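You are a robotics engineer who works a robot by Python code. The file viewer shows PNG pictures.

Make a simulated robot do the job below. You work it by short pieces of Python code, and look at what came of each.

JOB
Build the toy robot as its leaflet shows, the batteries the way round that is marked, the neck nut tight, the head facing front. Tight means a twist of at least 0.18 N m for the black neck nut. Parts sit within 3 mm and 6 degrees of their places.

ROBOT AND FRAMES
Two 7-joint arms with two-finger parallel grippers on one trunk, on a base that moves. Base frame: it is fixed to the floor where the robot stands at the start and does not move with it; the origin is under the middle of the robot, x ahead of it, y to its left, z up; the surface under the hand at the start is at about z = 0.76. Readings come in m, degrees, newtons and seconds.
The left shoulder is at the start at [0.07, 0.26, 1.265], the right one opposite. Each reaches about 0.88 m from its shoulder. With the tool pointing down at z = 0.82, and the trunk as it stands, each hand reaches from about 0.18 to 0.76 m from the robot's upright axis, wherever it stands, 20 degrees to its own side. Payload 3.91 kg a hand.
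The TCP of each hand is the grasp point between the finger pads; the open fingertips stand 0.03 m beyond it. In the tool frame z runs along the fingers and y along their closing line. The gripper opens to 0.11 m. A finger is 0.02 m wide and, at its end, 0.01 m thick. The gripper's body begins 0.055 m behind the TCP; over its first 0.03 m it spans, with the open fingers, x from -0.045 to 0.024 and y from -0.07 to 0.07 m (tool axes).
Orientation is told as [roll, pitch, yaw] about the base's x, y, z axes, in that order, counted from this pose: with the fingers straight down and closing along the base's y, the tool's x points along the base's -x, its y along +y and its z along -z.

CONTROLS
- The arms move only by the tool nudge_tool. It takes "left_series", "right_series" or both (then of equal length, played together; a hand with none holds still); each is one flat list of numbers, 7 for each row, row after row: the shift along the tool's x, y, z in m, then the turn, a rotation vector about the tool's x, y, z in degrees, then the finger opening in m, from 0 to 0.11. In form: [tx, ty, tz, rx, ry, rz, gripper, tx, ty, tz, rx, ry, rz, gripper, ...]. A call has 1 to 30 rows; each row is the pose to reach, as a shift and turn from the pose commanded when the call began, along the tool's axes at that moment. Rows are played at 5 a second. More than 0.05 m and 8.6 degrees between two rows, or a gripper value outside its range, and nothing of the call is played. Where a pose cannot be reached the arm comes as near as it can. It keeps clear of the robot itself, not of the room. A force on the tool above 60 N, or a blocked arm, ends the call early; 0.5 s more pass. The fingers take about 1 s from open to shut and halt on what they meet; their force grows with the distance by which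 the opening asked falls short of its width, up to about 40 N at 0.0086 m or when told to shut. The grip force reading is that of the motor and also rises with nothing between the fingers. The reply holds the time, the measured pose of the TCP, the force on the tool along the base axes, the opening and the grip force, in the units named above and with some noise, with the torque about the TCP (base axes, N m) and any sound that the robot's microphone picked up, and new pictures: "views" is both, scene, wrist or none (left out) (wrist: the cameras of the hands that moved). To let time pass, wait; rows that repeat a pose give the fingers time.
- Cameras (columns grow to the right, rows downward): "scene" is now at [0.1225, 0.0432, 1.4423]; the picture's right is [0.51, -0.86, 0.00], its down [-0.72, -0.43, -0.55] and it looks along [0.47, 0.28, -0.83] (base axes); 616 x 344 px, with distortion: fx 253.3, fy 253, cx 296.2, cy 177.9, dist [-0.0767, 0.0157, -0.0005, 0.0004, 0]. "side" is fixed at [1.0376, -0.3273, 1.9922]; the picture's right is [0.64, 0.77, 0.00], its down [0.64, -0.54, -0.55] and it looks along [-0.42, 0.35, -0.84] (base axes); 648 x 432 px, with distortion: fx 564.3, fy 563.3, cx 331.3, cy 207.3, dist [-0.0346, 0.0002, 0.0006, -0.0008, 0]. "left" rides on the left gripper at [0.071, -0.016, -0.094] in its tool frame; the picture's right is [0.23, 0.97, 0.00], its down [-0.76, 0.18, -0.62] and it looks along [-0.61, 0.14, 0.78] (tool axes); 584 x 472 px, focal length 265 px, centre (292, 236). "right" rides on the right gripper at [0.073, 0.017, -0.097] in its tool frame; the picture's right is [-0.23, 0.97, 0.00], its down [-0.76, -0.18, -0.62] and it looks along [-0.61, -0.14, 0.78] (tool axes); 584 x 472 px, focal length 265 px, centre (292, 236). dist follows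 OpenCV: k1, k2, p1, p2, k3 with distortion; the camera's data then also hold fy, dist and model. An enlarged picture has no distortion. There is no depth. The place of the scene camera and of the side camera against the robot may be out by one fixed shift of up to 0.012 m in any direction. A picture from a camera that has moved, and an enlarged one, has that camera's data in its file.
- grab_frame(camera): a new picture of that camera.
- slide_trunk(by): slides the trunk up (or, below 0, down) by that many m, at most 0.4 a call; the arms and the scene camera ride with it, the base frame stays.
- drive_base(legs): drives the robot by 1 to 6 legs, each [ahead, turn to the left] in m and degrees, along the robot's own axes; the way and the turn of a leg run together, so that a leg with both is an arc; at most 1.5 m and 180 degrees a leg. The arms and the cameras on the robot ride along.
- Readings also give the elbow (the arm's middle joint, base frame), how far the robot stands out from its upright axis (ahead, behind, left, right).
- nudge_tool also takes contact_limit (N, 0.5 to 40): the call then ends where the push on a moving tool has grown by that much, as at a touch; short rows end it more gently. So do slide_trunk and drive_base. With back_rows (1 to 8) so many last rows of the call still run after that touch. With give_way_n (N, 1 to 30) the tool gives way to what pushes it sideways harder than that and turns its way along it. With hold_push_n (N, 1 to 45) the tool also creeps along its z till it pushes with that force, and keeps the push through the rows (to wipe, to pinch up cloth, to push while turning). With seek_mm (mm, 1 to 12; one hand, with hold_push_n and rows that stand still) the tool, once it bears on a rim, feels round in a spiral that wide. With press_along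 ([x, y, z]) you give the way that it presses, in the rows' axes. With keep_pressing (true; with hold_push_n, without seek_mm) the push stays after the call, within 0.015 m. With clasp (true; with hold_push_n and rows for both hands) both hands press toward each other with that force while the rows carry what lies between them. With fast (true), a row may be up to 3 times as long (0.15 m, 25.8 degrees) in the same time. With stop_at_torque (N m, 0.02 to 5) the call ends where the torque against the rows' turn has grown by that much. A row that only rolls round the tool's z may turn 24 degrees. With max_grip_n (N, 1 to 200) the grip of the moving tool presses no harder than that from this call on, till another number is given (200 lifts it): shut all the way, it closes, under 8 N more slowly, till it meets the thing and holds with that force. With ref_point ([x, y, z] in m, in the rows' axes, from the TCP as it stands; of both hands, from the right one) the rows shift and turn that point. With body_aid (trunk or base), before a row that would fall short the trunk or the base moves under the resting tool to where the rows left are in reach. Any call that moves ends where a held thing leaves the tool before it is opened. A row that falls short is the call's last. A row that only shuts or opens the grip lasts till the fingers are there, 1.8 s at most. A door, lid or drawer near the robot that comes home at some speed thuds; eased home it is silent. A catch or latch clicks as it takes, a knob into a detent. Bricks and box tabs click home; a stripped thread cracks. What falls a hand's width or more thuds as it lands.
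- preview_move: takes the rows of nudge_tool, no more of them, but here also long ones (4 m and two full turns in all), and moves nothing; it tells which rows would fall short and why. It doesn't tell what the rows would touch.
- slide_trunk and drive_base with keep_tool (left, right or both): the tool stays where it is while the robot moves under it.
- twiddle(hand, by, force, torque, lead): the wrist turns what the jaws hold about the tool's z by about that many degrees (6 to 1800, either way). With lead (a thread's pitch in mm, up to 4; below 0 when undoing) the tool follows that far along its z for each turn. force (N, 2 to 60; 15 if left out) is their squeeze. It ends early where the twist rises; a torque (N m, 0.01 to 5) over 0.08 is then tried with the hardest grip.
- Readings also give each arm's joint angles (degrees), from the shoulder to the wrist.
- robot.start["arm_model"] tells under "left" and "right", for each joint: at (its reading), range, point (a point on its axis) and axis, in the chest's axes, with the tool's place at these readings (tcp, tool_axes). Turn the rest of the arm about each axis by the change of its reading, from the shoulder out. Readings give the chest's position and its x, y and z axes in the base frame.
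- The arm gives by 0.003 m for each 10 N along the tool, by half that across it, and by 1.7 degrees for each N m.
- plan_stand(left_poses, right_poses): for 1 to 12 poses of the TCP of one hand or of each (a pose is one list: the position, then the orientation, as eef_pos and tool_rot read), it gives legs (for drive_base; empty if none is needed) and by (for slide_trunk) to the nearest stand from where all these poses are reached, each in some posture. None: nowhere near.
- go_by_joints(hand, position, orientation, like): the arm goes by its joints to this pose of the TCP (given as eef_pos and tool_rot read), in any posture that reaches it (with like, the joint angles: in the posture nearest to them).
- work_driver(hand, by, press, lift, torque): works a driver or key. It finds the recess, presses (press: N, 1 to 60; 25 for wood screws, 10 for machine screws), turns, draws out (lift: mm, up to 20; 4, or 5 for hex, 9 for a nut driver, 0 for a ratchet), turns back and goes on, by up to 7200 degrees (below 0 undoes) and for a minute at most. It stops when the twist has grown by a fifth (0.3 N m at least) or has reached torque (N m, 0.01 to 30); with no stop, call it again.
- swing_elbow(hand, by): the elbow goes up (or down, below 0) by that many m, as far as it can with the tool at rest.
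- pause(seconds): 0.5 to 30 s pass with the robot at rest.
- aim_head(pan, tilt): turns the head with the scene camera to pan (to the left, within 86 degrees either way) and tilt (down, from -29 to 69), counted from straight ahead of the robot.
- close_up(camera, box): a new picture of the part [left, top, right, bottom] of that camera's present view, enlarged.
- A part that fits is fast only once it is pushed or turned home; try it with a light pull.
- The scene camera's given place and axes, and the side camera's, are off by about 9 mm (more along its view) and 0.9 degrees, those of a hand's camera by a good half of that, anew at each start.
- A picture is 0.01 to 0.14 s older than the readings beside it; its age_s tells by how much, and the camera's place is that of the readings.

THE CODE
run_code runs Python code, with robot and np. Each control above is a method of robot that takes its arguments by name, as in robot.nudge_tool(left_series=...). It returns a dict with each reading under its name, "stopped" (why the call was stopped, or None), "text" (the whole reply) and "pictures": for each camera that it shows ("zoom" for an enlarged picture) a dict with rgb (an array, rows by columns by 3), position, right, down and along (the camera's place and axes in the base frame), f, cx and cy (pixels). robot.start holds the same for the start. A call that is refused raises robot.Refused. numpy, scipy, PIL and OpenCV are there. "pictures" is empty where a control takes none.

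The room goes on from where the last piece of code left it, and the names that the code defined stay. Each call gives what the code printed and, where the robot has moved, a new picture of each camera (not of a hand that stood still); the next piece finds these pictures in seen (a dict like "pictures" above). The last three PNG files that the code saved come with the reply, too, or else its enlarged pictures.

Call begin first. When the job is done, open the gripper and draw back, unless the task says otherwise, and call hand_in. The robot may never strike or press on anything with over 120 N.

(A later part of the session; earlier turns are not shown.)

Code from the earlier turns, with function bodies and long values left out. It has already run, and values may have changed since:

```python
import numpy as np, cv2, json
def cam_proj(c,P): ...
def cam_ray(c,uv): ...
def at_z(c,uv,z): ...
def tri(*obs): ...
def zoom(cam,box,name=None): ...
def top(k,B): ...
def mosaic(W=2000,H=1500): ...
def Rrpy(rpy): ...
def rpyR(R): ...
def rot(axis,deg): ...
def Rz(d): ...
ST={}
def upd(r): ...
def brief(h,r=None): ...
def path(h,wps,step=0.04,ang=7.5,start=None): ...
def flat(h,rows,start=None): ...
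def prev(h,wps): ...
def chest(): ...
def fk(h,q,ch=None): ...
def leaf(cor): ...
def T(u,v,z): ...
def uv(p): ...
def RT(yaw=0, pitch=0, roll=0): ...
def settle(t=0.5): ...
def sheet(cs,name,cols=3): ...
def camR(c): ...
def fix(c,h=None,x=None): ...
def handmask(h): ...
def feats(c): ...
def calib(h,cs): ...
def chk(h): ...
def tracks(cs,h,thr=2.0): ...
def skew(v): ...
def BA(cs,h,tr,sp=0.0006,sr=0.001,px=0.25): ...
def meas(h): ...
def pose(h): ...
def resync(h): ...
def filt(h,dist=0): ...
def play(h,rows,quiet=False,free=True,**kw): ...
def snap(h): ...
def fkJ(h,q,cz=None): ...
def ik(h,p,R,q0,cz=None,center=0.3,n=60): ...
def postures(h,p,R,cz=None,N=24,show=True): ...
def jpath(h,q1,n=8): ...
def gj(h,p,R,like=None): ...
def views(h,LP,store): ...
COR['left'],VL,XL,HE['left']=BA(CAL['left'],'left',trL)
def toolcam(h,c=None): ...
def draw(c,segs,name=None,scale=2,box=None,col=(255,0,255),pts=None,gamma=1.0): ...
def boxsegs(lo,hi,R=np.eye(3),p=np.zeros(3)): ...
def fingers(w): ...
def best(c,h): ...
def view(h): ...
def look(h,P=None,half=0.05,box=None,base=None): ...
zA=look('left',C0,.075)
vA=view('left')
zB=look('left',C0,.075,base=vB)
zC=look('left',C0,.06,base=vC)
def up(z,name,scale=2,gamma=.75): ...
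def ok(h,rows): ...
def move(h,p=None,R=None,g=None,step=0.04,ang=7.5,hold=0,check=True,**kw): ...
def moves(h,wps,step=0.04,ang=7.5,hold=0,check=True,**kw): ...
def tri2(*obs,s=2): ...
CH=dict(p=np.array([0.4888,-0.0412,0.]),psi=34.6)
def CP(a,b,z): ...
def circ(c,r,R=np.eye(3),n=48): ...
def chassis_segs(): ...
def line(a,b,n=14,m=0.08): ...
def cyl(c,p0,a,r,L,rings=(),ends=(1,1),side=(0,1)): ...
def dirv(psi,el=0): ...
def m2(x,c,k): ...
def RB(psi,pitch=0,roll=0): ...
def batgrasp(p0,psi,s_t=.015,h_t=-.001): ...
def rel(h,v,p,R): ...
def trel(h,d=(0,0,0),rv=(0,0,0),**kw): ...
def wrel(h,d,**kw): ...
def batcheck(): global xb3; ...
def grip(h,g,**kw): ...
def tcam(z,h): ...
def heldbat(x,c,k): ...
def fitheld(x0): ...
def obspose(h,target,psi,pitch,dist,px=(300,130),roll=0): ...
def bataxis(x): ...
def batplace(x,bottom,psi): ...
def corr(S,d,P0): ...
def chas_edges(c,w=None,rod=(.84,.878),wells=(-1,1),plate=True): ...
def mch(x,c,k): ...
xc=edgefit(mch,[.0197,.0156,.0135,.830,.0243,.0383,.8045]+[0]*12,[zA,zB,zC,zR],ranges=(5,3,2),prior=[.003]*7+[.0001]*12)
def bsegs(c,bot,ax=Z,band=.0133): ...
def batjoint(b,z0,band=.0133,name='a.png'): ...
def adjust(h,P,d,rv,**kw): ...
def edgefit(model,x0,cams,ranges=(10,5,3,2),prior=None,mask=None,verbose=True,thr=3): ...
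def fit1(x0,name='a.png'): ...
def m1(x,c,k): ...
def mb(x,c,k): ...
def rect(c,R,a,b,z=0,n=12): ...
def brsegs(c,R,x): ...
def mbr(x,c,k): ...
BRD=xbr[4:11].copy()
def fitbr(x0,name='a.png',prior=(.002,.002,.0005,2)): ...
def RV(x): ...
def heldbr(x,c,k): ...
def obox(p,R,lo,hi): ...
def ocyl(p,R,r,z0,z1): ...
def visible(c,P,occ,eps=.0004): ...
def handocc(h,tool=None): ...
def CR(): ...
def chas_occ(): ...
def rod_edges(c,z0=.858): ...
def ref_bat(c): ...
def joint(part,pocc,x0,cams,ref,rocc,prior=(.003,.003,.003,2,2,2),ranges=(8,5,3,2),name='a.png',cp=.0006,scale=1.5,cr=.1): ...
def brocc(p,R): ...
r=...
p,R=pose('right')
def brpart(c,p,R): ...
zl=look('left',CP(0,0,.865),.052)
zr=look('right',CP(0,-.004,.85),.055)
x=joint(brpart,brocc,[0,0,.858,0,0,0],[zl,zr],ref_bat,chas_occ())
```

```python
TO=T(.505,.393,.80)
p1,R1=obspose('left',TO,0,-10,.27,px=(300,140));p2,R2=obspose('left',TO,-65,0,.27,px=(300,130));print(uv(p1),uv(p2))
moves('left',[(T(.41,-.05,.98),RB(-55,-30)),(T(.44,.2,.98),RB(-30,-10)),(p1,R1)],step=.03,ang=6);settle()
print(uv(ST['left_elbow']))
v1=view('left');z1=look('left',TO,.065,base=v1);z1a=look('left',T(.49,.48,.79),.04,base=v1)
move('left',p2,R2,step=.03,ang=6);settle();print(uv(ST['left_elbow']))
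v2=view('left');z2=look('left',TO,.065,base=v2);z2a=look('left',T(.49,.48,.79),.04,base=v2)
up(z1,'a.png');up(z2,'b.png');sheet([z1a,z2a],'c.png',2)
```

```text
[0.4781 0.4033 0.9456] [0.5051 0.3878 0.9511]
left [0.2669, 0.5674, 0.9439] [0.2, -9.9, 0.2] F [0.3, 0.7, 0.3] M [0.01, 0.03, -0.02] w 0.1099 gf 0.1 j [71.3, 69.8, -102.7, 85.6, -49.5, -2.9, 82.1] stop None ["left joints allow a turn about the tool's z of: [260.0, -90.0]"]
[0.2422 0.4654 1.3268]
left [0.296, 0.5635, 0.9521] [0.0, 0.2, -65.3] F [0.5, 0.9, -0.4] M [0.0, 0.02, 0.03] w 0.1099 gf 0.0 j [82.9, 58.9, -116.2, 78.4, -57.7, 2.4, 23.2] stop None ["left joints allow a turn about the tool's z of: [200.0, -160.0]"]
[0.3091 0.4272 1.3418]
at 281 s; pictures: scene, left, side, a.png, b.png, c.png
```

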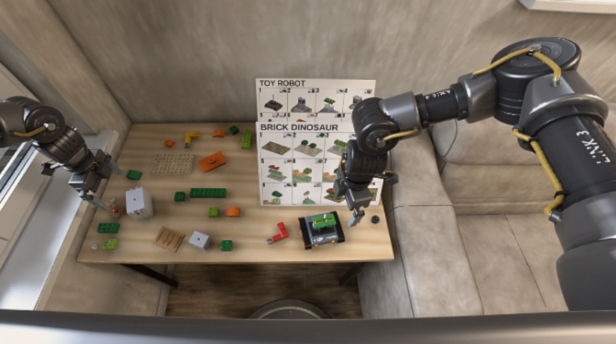

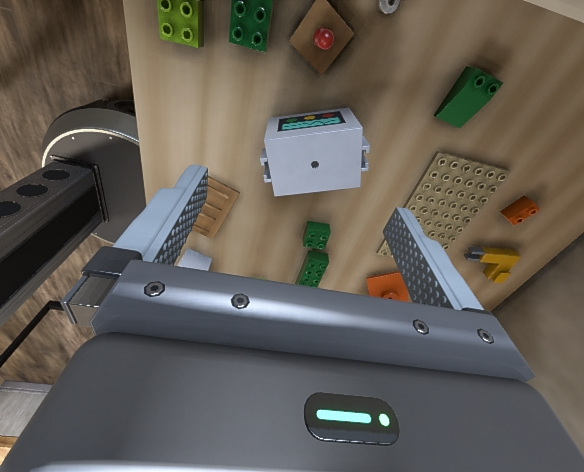

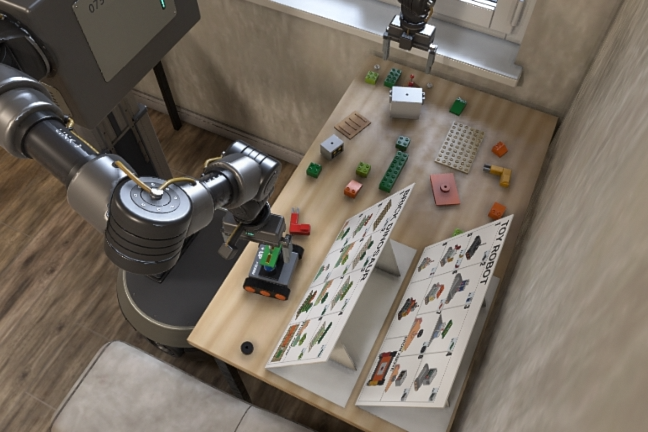

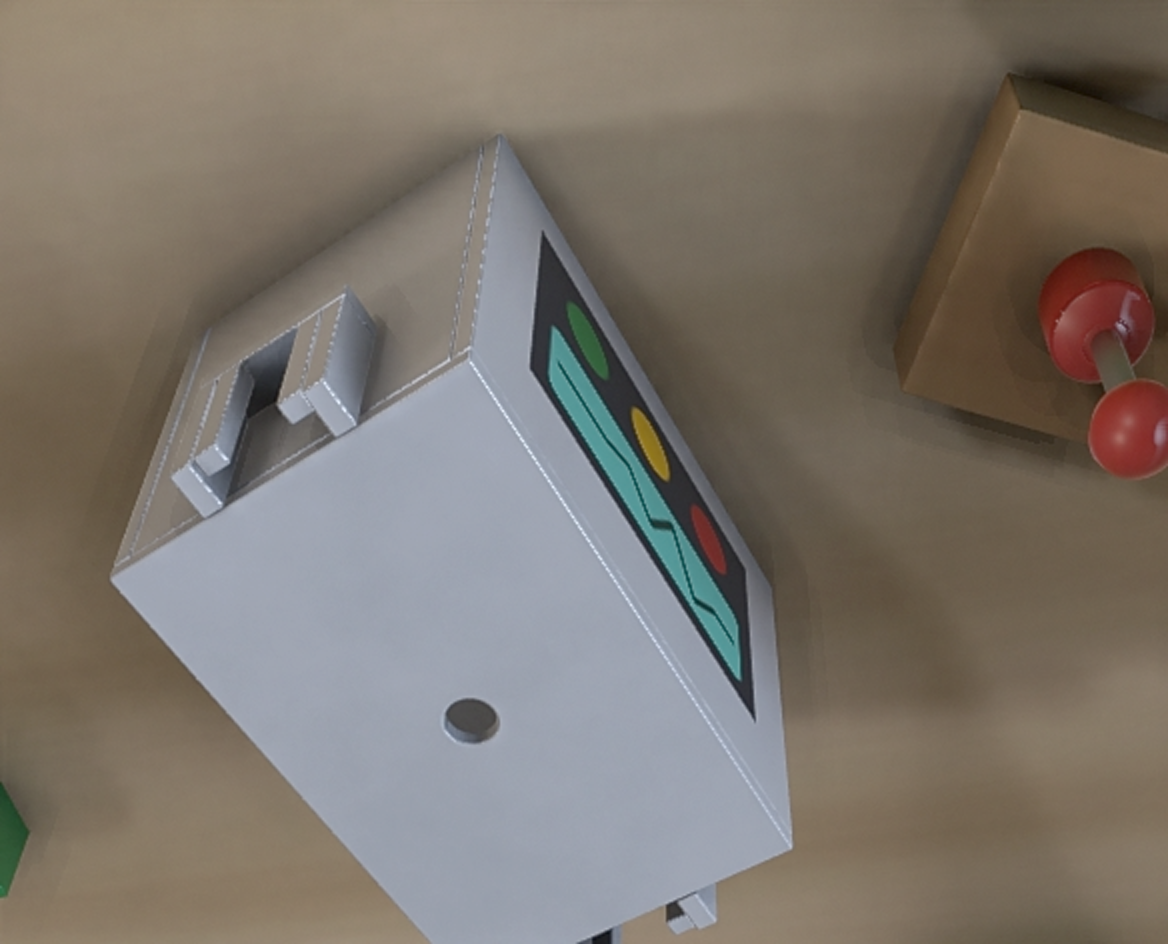

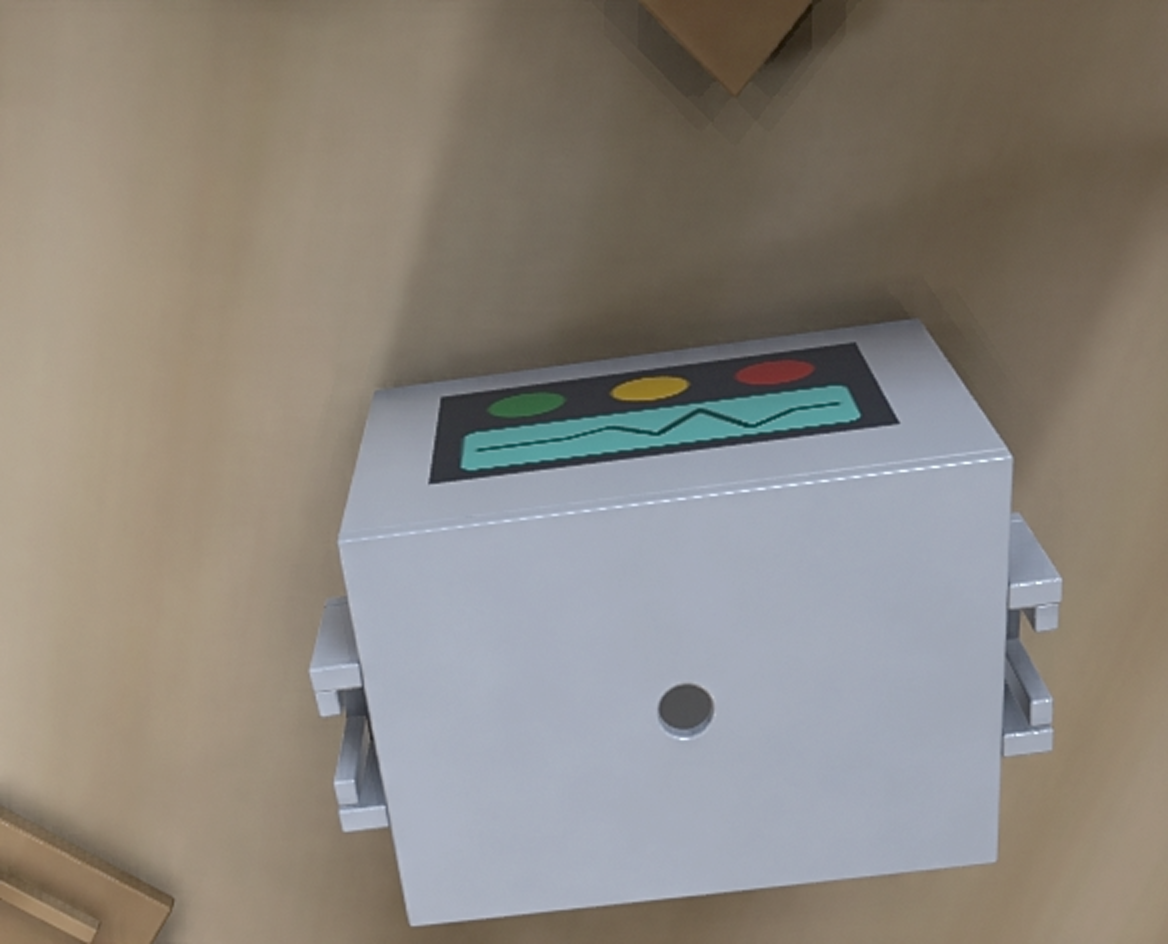

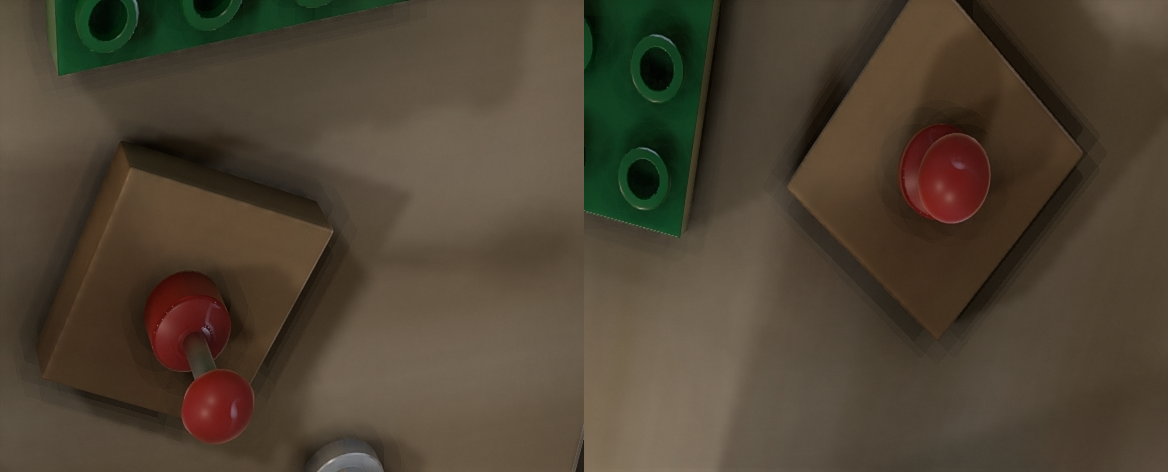

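```python
TP={}
for k,a,b in [('fg',(470,361),(339,543)),('bg',(111,578),(411,925)),('fr',(791,848),(1012,458)),('hole',(471,721),(686,712)),('fg0',(501,135),(375,392)),('fr0',(770,584),(919,320)),
 ('ptg',(530,368),(429,483)),('ptr',(755,719),(899,424)),('pbg',(542,231),(441,396)),('pbr',(746,571),(855,343)),('rfo',(321,383),(309,671)),('rfi',(356,424),(358,664)),('rbo',(172,479),(342,831)),('rbi',(205,517),(387,826)),('rlow',(347,290),(327,603)),('lipf',(278,408),(319,716)),('lipb',(194,462),(337,804)),('lipb2',(213,448),(334,783))]:
    TP[k],e=tri2((z1,a),(z2,b))
    if k in('hole','fg'): print(k,TP[k],e)
eb=TP['fr']-TP['fg'];psiT=np.degrees(np.arctan2(eb[1],eb[0]))-90;print(psiT)
for k in TP: print(k,np.round(Rz(psiT).T@(TP[k]-TP['hole'])*1000,1))
AN={}
for k,a,b in [('ball',(218,406),(955-584,178)),('c1',(43,377),(939-584,337)),('c2',(131,166),(789-584,188))]:
    AN[k],e=tri((z1a,a),(z2a,b));print(k,AN[k],uv(AN[k]),e)
```

```text
fg [0.2689 0.5491 0.8287] [0.0001 0.0001]
hole [0.3182 0.5589 0.8285] [0. 0.]
-45.122186805501336
fg [-27.8 -41.9   0.2]
bg [ 27.9 -41.9  -0.3]
fr [-27.8  41.9  -0.1]
hole [0. 0. 0.]
fg0 [-27.9 -41.9 -68.3]
fr0 [-27.7  42.3 -70.5]
ptg [-28.5 -31.  -17. ]
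ptr [-28.3  31.  -17.8]
pbg [-28.5 -31.  -58.4]
pbr [-28.6  30.8 -57.6]
rfo [-11.7 -48.9   0.6]
rfi [-11.8 -42.4  -0.2]
rbo [ 11.3 -48.8   1.1]
rbi [ 11.5 -42.5   0.5]
rlow [-11.8 -48.7 -24.1]
lipf [ -5.2 -48.9   0. ]
lipb [  7.7 -48.8   0.3]
lipb2 [  4.9 -48.8  -0.5]
ball [0.2654 0.6342 0.8113] [0.5067 0.4647 0.8113] [0.0001 0.0001]
c1 [0.2846 0.614  0.7725] [0.5157 0.4383 0.7725] [0.0002 0.0002]
c2 [0.2451 0.6149 0.7721] [0.4802 0.4557 0.7721] [0.0001 0.0001]
at 281 s; pictures: none, as the robot has not moved
```

```python
TD=dict(a=.028,b=.042,h=.069,r=.0039,pa=.0284,pb=.031,pt=-.0174,pl=-.058,ro=.0116,ri=.0084,bo=.049,li=.0050,lb=.0462,rl=-.025)
def torsopart(c,p,R,d=None,slots=True,bottom=True,hole=True):
    d=d or TD;L=lambda a,b,n=12: line(p+R@np.array(a),p+R@np.array(b),n,.05);a,b,h=d['a'],d['b'],d['h']
    S=rect(p,R,a,b,n=14)+[L((i*a,j*b,0),(i*a,j*b,-h),14) for i in(-1,1) for j in(-1,1)]
    if hole: S+=[circ(p,d['r'],R,24)[:-1]]
    if bottom: S+=rect(p,R,a,b,z=-h,n=14)
    K=[(-d['pa'],j*d['pb'],zz_) for j,zz_ in((-1,d['pt']),(1,d['pt']),(1,d['pl']),(-1,d['pl']),(-1,d['pt']))];S+=[L(K[i],K[i+1]) for i in range(4)]
    if slots:
        for j in(-1,1):
            for i in(-1,1):
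                S+=[L((i*d['ro'],j*b,0),(i*d['ro'],j*d['bo'],0),4),L((i*d['ro'],j*d['bo'],0),(i*d['li'],j*d['bo'],0),4),L((i*d['ro'],j*d['bo'],0),(i*d['ro'],j*d['bo'],d['rl']),8),L((i*d['li'],j*d['bo'],0),(i*d['li'],j*d['bo'],-.02),7),
                    L((i*d['li'],j*d['bo'],0),(i*d['li'],j*d['lb'],0),3),L((i*d['li'],j*d['lb'],0),(i*d['ri'],j*d['lb'],0),3),L((i*d['ri'],j*d['lb'],0),(i*d['ri'],j*b,0),3)]
    return S
def torsoocc(p,R):
    o=[obox(p,R,(-.028,-.042,-.069),(.028,.042,0))]
    for j in(-1,1):
        for i in(-1,1):
            for (a0,a1,b0,b1) in((.0084,.0116,.042,.049),(.005,.0116,.0462,.049)):
                A=sorted((i*a0,i*a1));B=sorted((j*b0,j*b1));o.append(obox(p,R,(A[0],B[0],-.025),(A[1],B[1],0)))
    return o
def vdraw(c,S,vis,**kw):
    out=[];i=0
    for s_ in S:
        vv=vis[i:i+len(s_)];i+=len(s_);out+=[s_[j:j+2] for j in range(len(s_)-1) if vv[j] and vv[j+1]]
    return draw(c,out,**kw)
TK=list(TD)
def mt(x,c,k): return corr(torsopart(c,x[:3],Rz(x[3]),dict(zip(TK,x[4:]))),x[4+len(TK)+3*k:7+len(TK)+3*k],0)
x0=np.r_[TP['hole'],psiT,[TD[k] for k in TK],np.zeros(6)]
vis=[visible(c,np.concatenate(mt(x0,c,k)),torsoocc(x0[:3],Rz(psiT)),eps=.0002) for k,c in enumerate((z1,z2))]
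xt=edgefit(mt,x0,[z1,z2],ranges=(4,3,2),prior=[.002]*3+[2]+[.001]*len(TK)+[.0001]*6,mask=lambda k,q,P:vis[k],verbose=False)
TD=dict(zip(TK,xt[4:]));print(xt[:4],{k:round(v*1000,2) for k,v in TD.items()})
sheet([vdraw(c,mt(xt,c,k),vis[k],scale=1.5,gamma=.8) for k,c in enumerate((z1,z2))],'a.png',2)
xto=xt[:4].copy()
move('left',xto[:3]+[0,0,.11],RB(xto[3]-90),g=.074,ang=6);settle();print(uv(ST['left_elbow']))
```

```text
[  0.3182   0.559    0.8284 -45.0072] {'a': np.float64(28.05), 'b': np.float64(42.02), 'h': np.float64(68.33), 'r': np.float64(3.66), 'pa': np.float64(28.35), 'pb': np.float64(31.01), 'pt': np.float64(-16.93), 'pl': np.float64(-58.37), 'ro': np.float64(11.97), 'ri': np.float64(8.62), 'bo': np.float64(48.88), 'li': np.float64(5.06), 'lb': np.float64(45.96), 'rl': np.float64(-25.0)}
left [0.3187, 0.5589, 0.9392] [0.0, 0.0, -135.2] F [0.5, 0.3, -1.4] M [0.04, 0.04, -0.01] w 0.0741 gf 0.0 j [86.8, 53.5, -126.6, 76.0, -51.2, 6.9, -42.4] stop None ["left joints allow a turn about the tool's z of: [130.0, -230.0]"]
[0.3342 0.4047 1.3458]
at 284 s; pictures: scene, left, side, a.png
```

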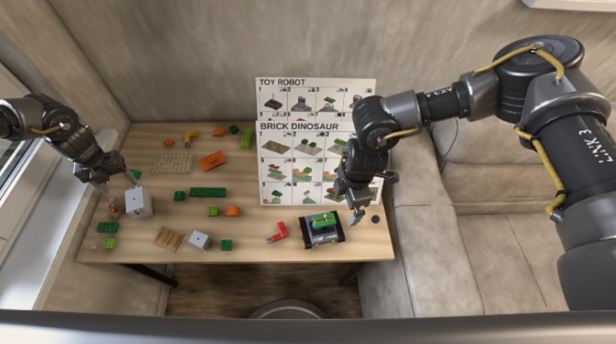

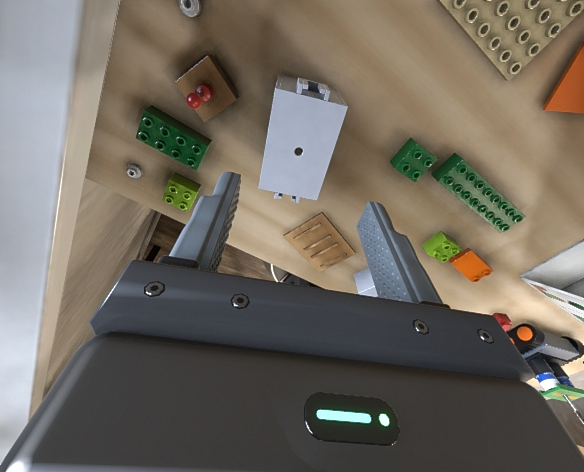

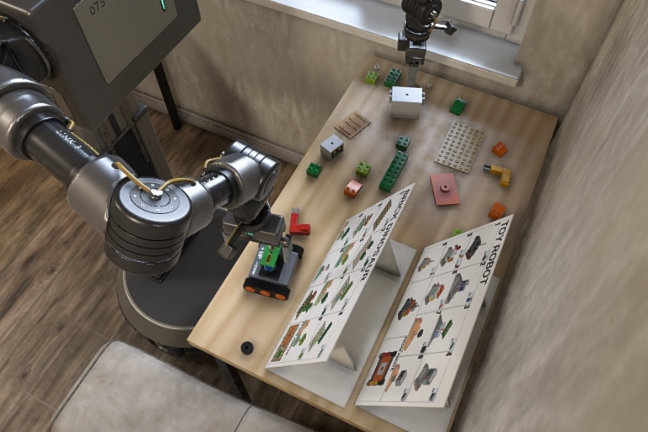

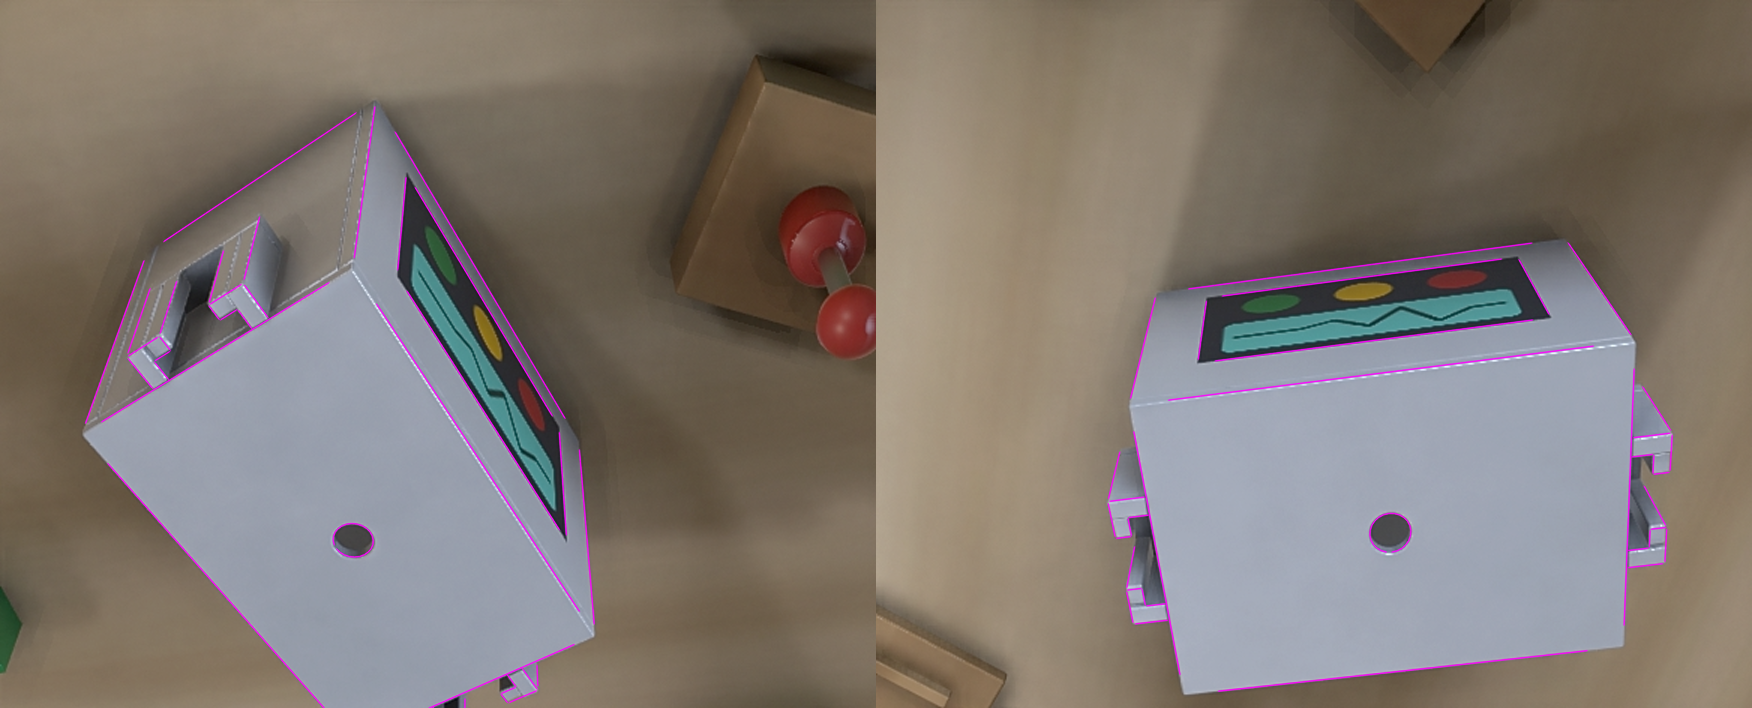

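```python
pO,RO=obspose('right',CP(0,-.005,.855),72,-28,.31,px=(300,160));print(uv(pO))
moves('right',[(T(.39,-.34,.99),RB(100,-10)),(pO,RO)],step=.025,ang=6);settle()
def fitone(h,part,occ,x0,half,name='a.png',prior=(.002,.002,.0005,2),ranges=(12,6,3,2),cen=None):
    v=view(h);z=look(h,x0[:3] if cen is None else cen,half,base=v);m=lambda x,c,k: part(c,x[:3],Rz(x[3]))
    vis=visible(z,np.concatenate(m(x0,z,0)),occ(x0[:3],Rz(x0[3]))+handocc(h,v['tool']),eps=.0002)
    x=edgefit(m,x0,[z],ranges=ranges,prior=prior,mask=lambda k,q,P:vis);vdraw(z,m(x,z,0),vis,name=name,scale=1.5,gamma=.8)
    pt,Rt=v['tool'];print(' in tool',Rt.T@(x[:3]-pt),'yaw diff',round((x[3]-rpyR(Rt)[2]+180)%360-180,2));return x,v
move('left',xto[:3]+[0,0,.045],RB(xto[3]-90),step=.02,quiet=True);settle()
xto,v=fitone('left',torsopart,torsoocc,xto,.055)
p,R=rel('left',v,xto[:3]+[0,0,.009],RB(xto[3]-90));move('left',p,R,step=.006,contact_limit=3);settle()
xto,v=fitone('left',torsopart,torsoocc,xto,.055,name='b.png')
```

```text
[ 0.3437 -0.3347  0.9983]
right [0.4523, -0.1579, 0.9991] [0.0, -27.8, 71.9] F [-0.8, 0.1, 0.3] M [0.01, 0.01, 0.01] w 0.1094 gf 0.1 j [75.5, 47.4, -116.0, 139.3, -39.7, -47.9, 108.0] stop None ["right joints allow a turn about the tool's z of: [70.0, -280.0]"]
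fit [  0.3171   0.5589   0.8289 -45.0807] med px 0.27 n 200
 in tool [-0.0009 -0.0012  0.0436] yaw diff 89.98
left [0.3162, 0.5584, 0.8401] [0.0, 0.0, -135.1] F [-0.7, 0.4, -0.2] M [-0.01, 0.02, 0.01] w 0.0741 gf 0.1 j [71.4, 45.6, -125.5, 59.5, -40.5, 10.3, -44.8] stop None ["left joints allow a turn about the tool's z of: [140.0, -360.0]"]
fit [  0.3172   0.5591   0.8294 -45.1101] med px 0.26 n 147
 in tool [0.001  0.0001 0.0099] yaw diff 89.97
at 292 s; pictures: scene, right, left, side, a.png, b.png
```

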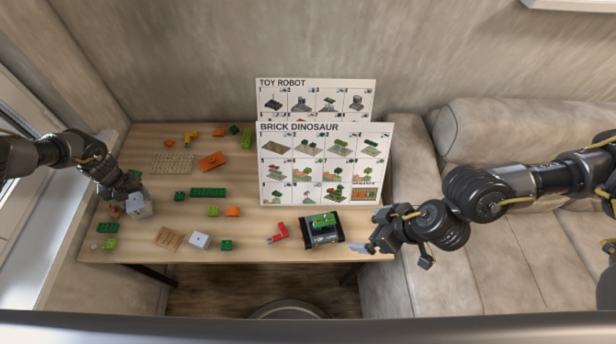

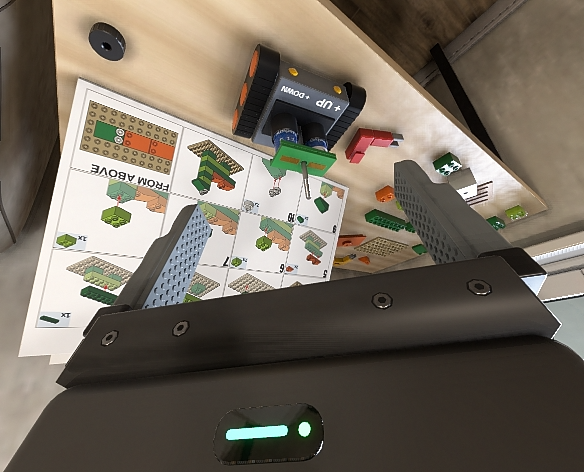

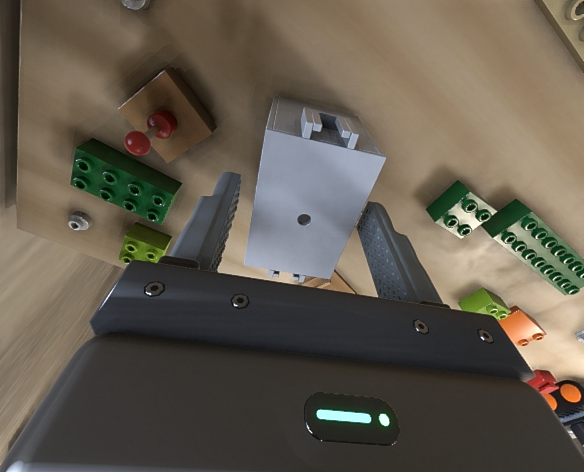

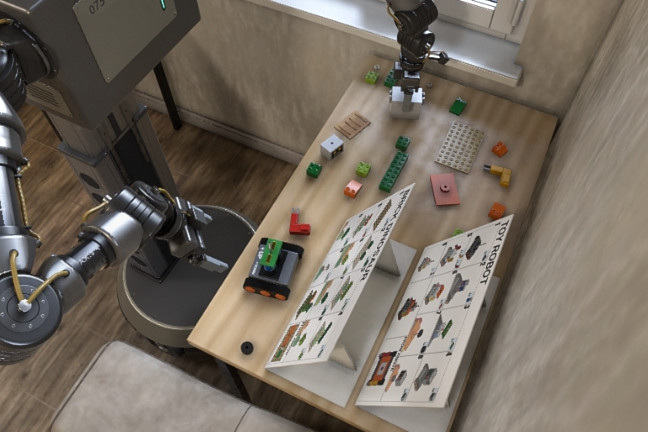

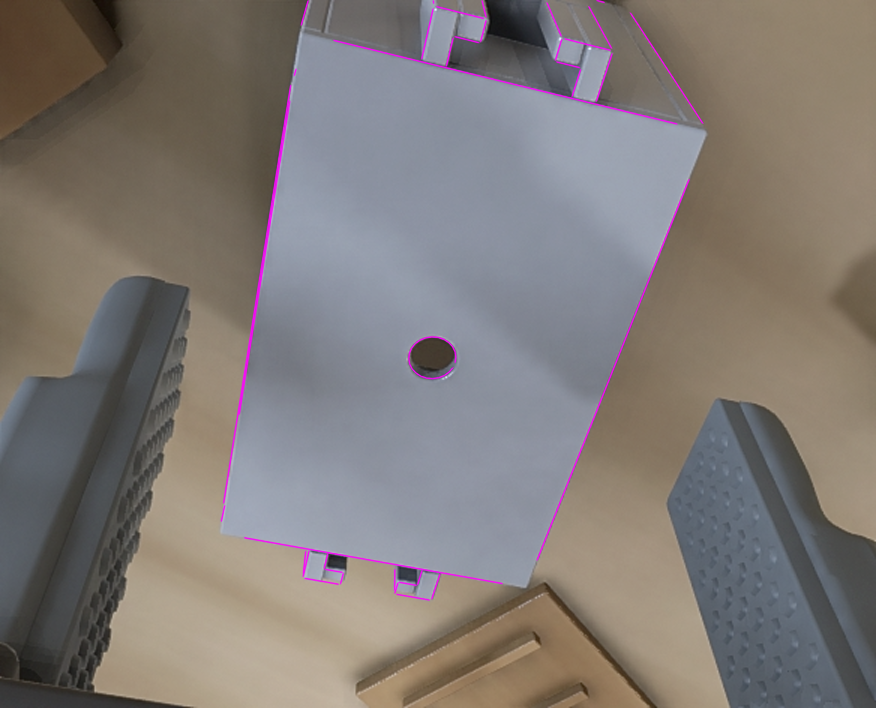

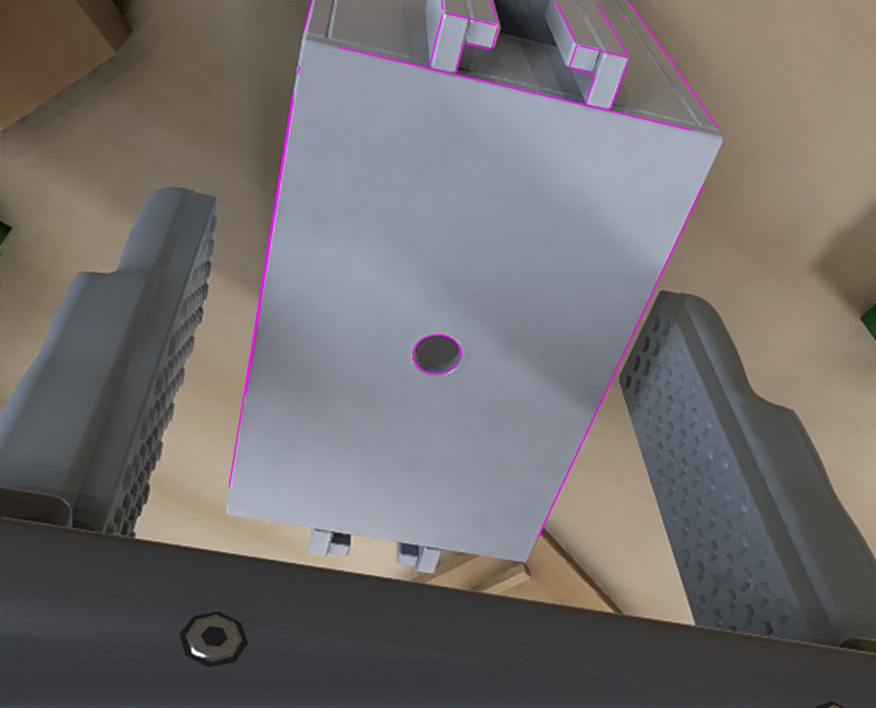

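```python
trel('left',(.001,0,.001),check=False,quiet=True)
grip('left',0.0,max_grip_n=22)
wrel('left',(0,0,.03),step=.008,check=False,quiet=True);wrel('left',(0,-.02,.11),step=.025,quiet=True);settle()
def fitheld(h,part,occ,x0,Robj,half,name='a.png',cen=None,prior=(.002,.002,.002,3,3,3),ranges=(12,6,3,2)):
    pt,Rt=pose(h);z=tcam(look(h,pt+Rt@np.array(x0[:3] if cen is None else cen),half),h);m=lambda x,c,k: part(c,x[:3],RV(x[3:6])@Robj);x0=np.array(x0,float)
    vis=visible(z,np.concatenate(m(x0,z,0)),occ(x0[:3],RV(x0[3:6])@Robj)+handocc(h,(np.zeros(3),np.eye(3))),eps=.0002)
    x=edgefit(m,x0,[z],ranges=ranges,prior=prior,mask=lambda k,q,P:vis);vdraw(z,m(x,z,0),vis,name=name,scale=1.5,gamma=.8);return x[:3],RV(x[3:6])@Robj
Robj=RB(-90).T
hp,hR=fitheld('left',torsopart,torsoocc,[0,0,.009,0,0,0],Robj,.065,cen=(.012,0,.009))
def toolfor(hp,hR,P,R): Rt=R@hR.T;return np.array(P)-Rt@hp,Rt
p,R=toolfor(hp,hR,CP(0,0,.99),CR());print(uv(p),rpyR(R))
moves('left',[(T(.44,.1,1.01),RB(-90)),(T(.42,-.12,1.01),R),(p,R)],step=.025,ang=6);settle()
```

```text
left [0.3172, 0.5587, 0.8372] [0.0, 0.0, -135.1] F [-0.03, 0.03, 0.16] M [0.0, -0.03, 0.01] w 0.0557 gf 19.9 j [71.1, 45.3, -125.5, 58.8, -40.4, 10.7, -45.0] stop None ["left joints allow a turn about the tool's z of: [140.0, -360.0]"]
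fit [-0.0002 -0.0001  0.0084  0.1999 -0.0722  0.3169] med px 0.22 n 160
[ 0.4266 -0.242   0.9984] [  0.2001   0.0717 -55.083 ]
left [0.4893, -0.0411, 0.9992] [0.3, 0.0, -55.2] F [0.4, 1.2, -0.1] M [0.0, 0.0, -0.03] w 0.0557 gf 19.8 j [86.0, -16.8, -111.5, 79.2, -69.3, -0.4, 108.7] stop None ["left joints allow a turn about the tool's z of: [290.0, -70.0]"]
at 303 s; pictures: scene, left, side, a.png
```

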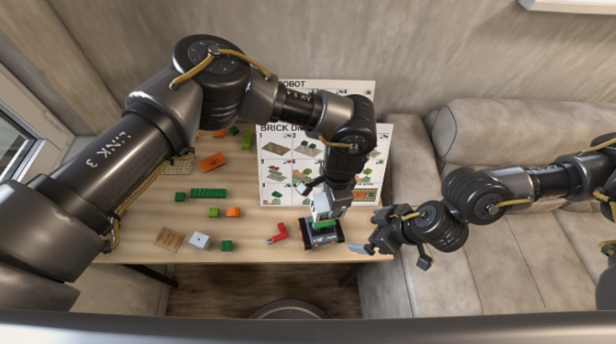

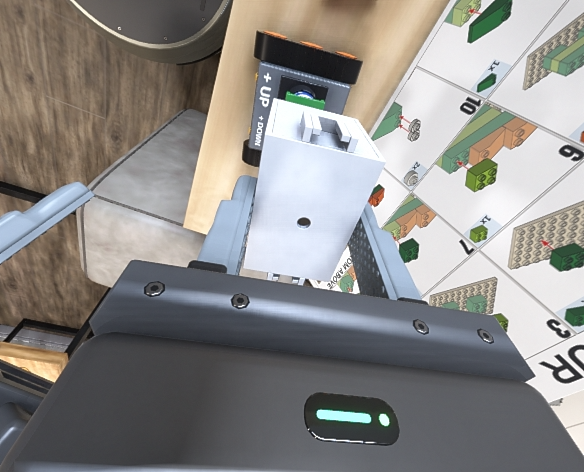

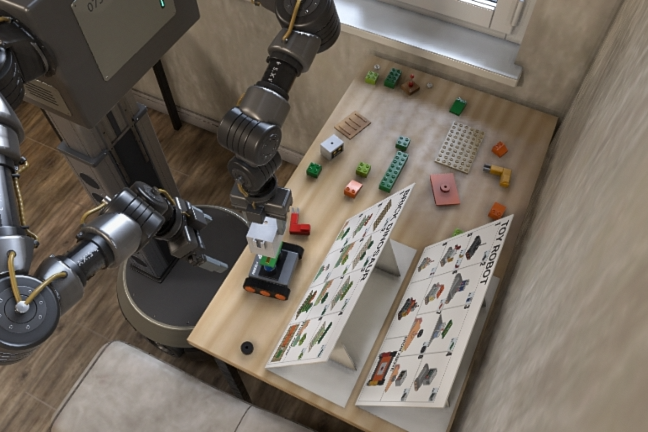

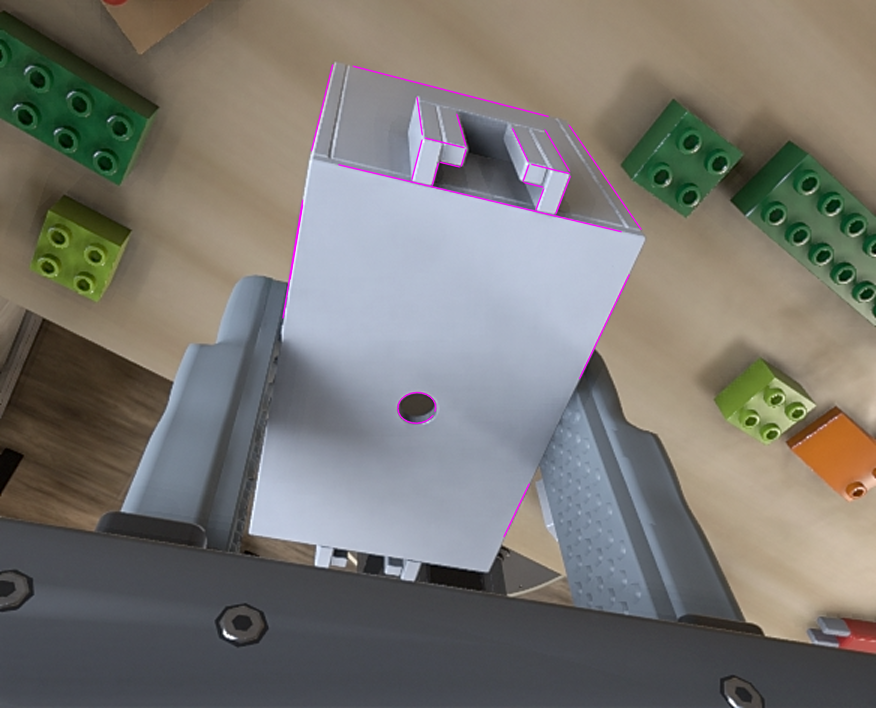

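```python
def shiftcam(c,d): e=dict(c);e['position']=c['position']-d;return e
cs=[shiftcam(z,xc[7+3*k:10+3*k]) for k,z in enumerate([zA,zB,zC])]
g=cs[2]['rgb'].min(2);big=cv2.resize(g,None,fx=4,fy=4,interpolation=cv2.INTER_CUBIC)
cnts,_=cv2.findContours((big>185).astype(np.uint8),cv2.RETR_LIST,cv2.CHAIN_APPROX_NONE)
RAW=[]
for cn in cnts:
    q=(cn[:,0,:]+.5)/4
    if len(q)<60: continue
    P=np.array([CR().T@(at_z(cs[2],u_,.8006)-CH['p']) for u_ in q[::12]])
    if -.044<P[:,0].min() and P[:,0].max()<-.027 and np.abs(P[:,1]).max()<.038: RAW.append(q[::12])
def textat(z_): return [np.array([CR().T@(at_z(cs[2],u_,z_)-CH['p']) for u_ in q]) for q in RAW]
T0,T1=textat(.800),textat(.801)
def mtx(x,c,k): return [(a+(b-a)*(x[0]-.8)*1000)@CR().T+CH['p'] for a,b in zip(T0,T1)]
zt=edgefit(mtx,[.8006],cs[:2],ranges=(3,2))[0];TEXT=textat(zt);print(len(TEXT),zt)
Rw=rot([1,0,0],90)
def wheels(c,w):
    sg=np.sign((c['position']-CH['p'])@CR()[:,1]);return [circ(CP(i*w[0],sg*w[1],w[2]),w[3],CR()@Rw,20)[:-1] for i in(-1,0,1)]
for c,pts in((vA,[(231,139),(266,143),(300,148)]),):
    print([CR().T@(at_z(c,p_,.777)-CH['p']) for p_ in pts])
zr=look('right',CP(0,0,.80),.085);zl=look('left',CP(0,.04,.80),.07)
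cams=[vA,VL[8],VL[9],VL[12],VL[14],VL[15],zr,zl]
def mw(x,c,k): return corr(wheels(c,x[:4])+[t@CR().T+CH['p'] for t in TEXT],x[4+3*k:7+3*k],0)
sheet([draw(c,mw(np.r_[.033,.067,.777,.0115,np.zeros(24)],c,k),scale=1) for k,c in enumerate(cams)],'a.png',3)
```

```text
fit [0.8007] med px 0.24 n 611
11 0.8007288036809377
[array([-0.0399,  0.0659,  0.777 ]), array([-0.0014,  0.0672,  0.777 ]), array([0.0369, 0.0671, 0.777 ])]
at 303 s; pictures: a.png
```

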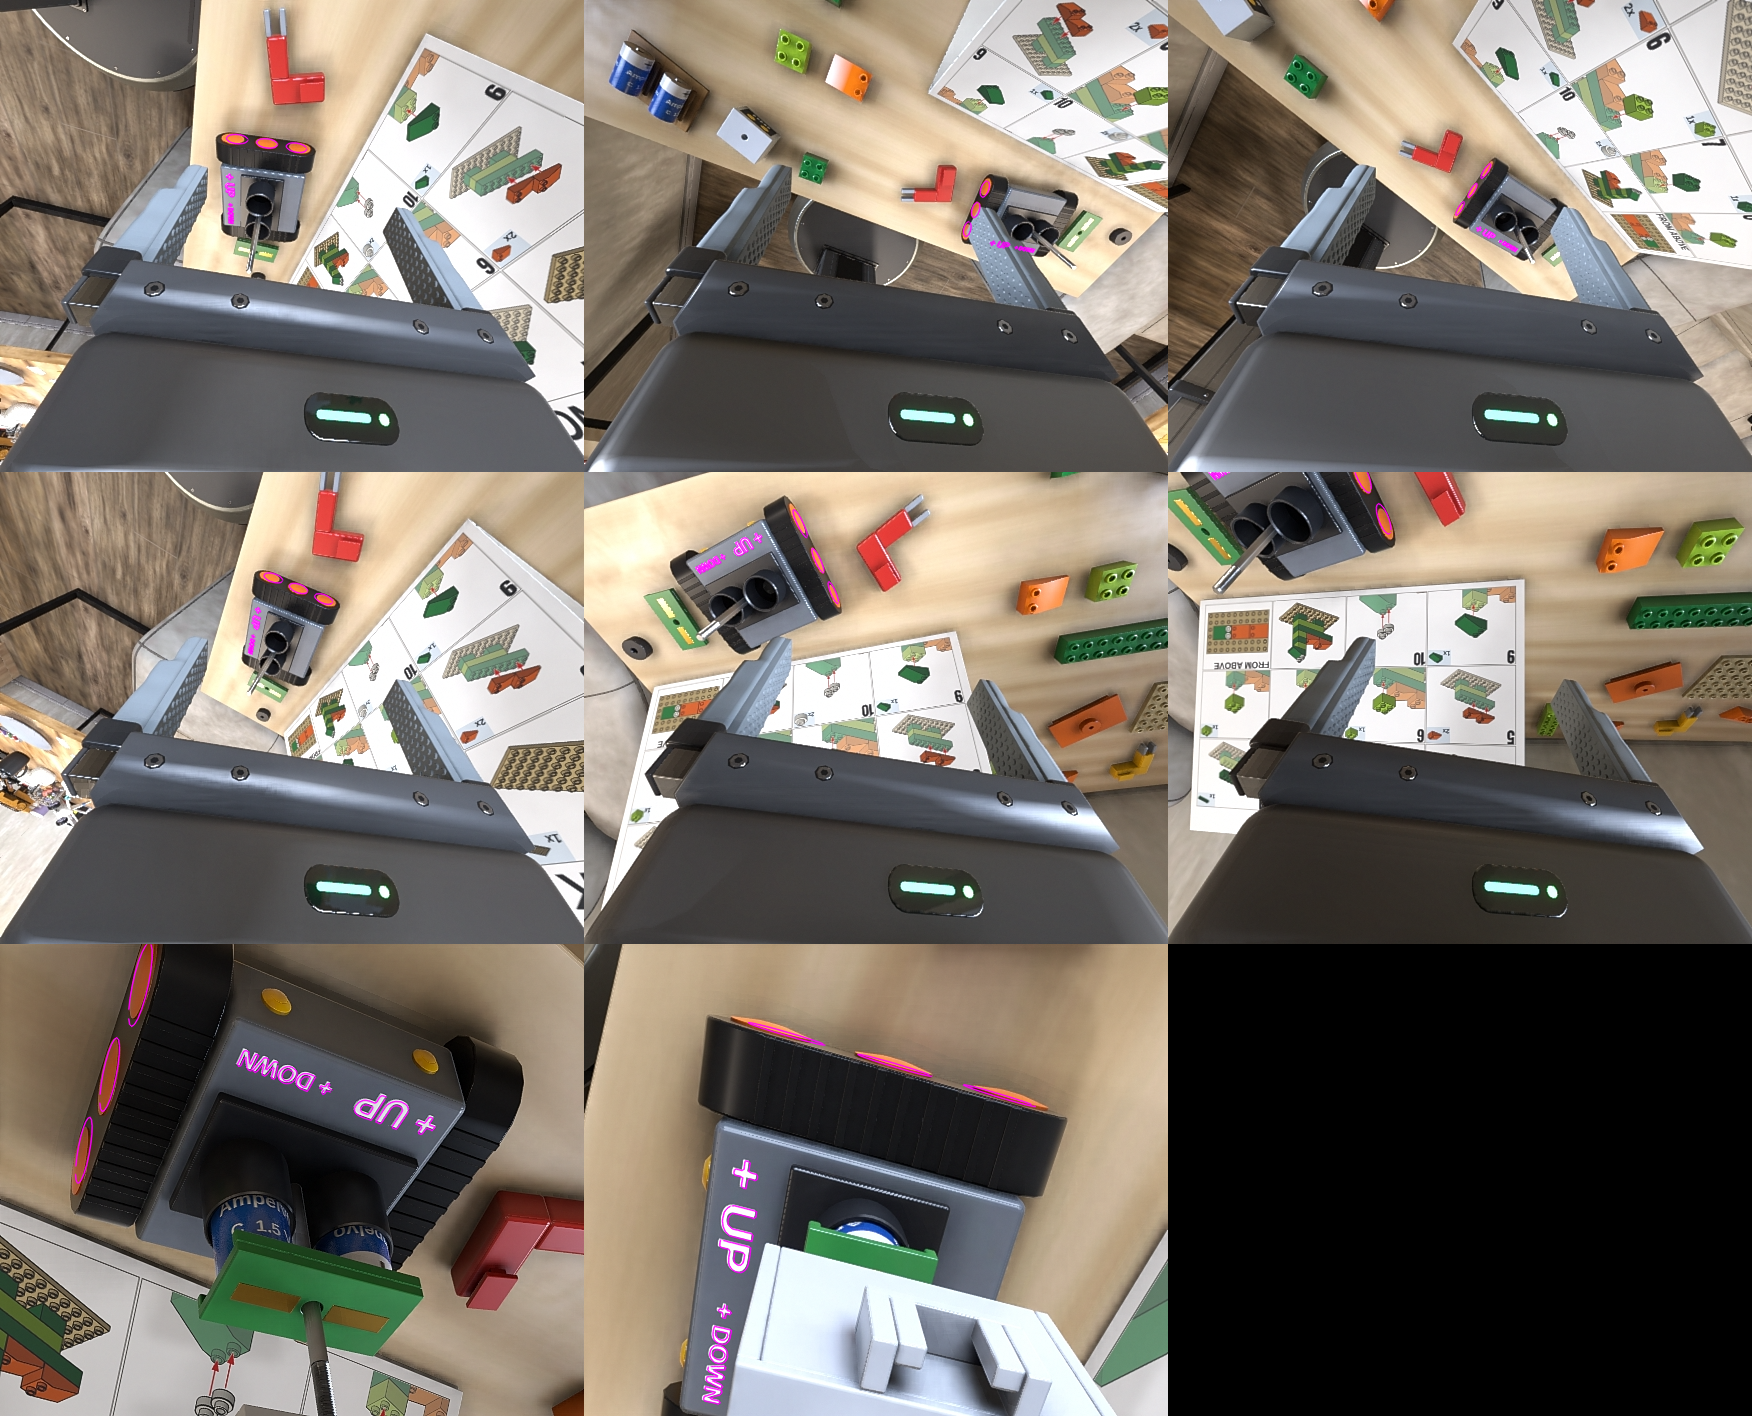

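```python
def text_edges(): return [t@CR().T+CH['p'] for t in TEXT]
def ref_low(c): return chas_edges(c,rod=(.81,.85))+text_edges()
def low_occ(): return chas_occ()+brocc(CP(0,0,.8585),CR())
p,R=toolfor(hp,hR,CP(0,0,.935),CR());move('left',p,R,step=.006,contact_limit=3);settle()
def torsofit(z0,name='a.png',x0=None):
    zl=look('left',CP(0,.012,z0-.035),.085);zr=look('right',CP(-.01,0,(z0+.80)/2),.08)
    return joint(torsopart,torsoocc,x0 if x0 is not None else [0,0,z0,0,0,0],[zl,zr],ref_low,low_occ(),name=name,ranges=(6,4,3,2))
x=torsofit(.935)
```

```text
left [0.4886, -0.0428, 0.9446] [0.3, 0.0, -55.2] F [0.7, 0.0, -0.9] M [-0.01, 0.01, -0.04] w 0.0557 gf 20.1 j [80.4, -18.3, -117.0, 73.2, -64.5, -2.3, 105.2] stop None ["left joints allow a turn about the tool's z of: [280.0, -80.0]"]
pose mm [  0.41   0.04 936.19] deg [-0.27 -0.11  0.02] cam [[-0.5, -0.6, -0.1], [-0.2, -0.4, -0.1]]
at 307 s; pictures: scene, left, side, a.png
```

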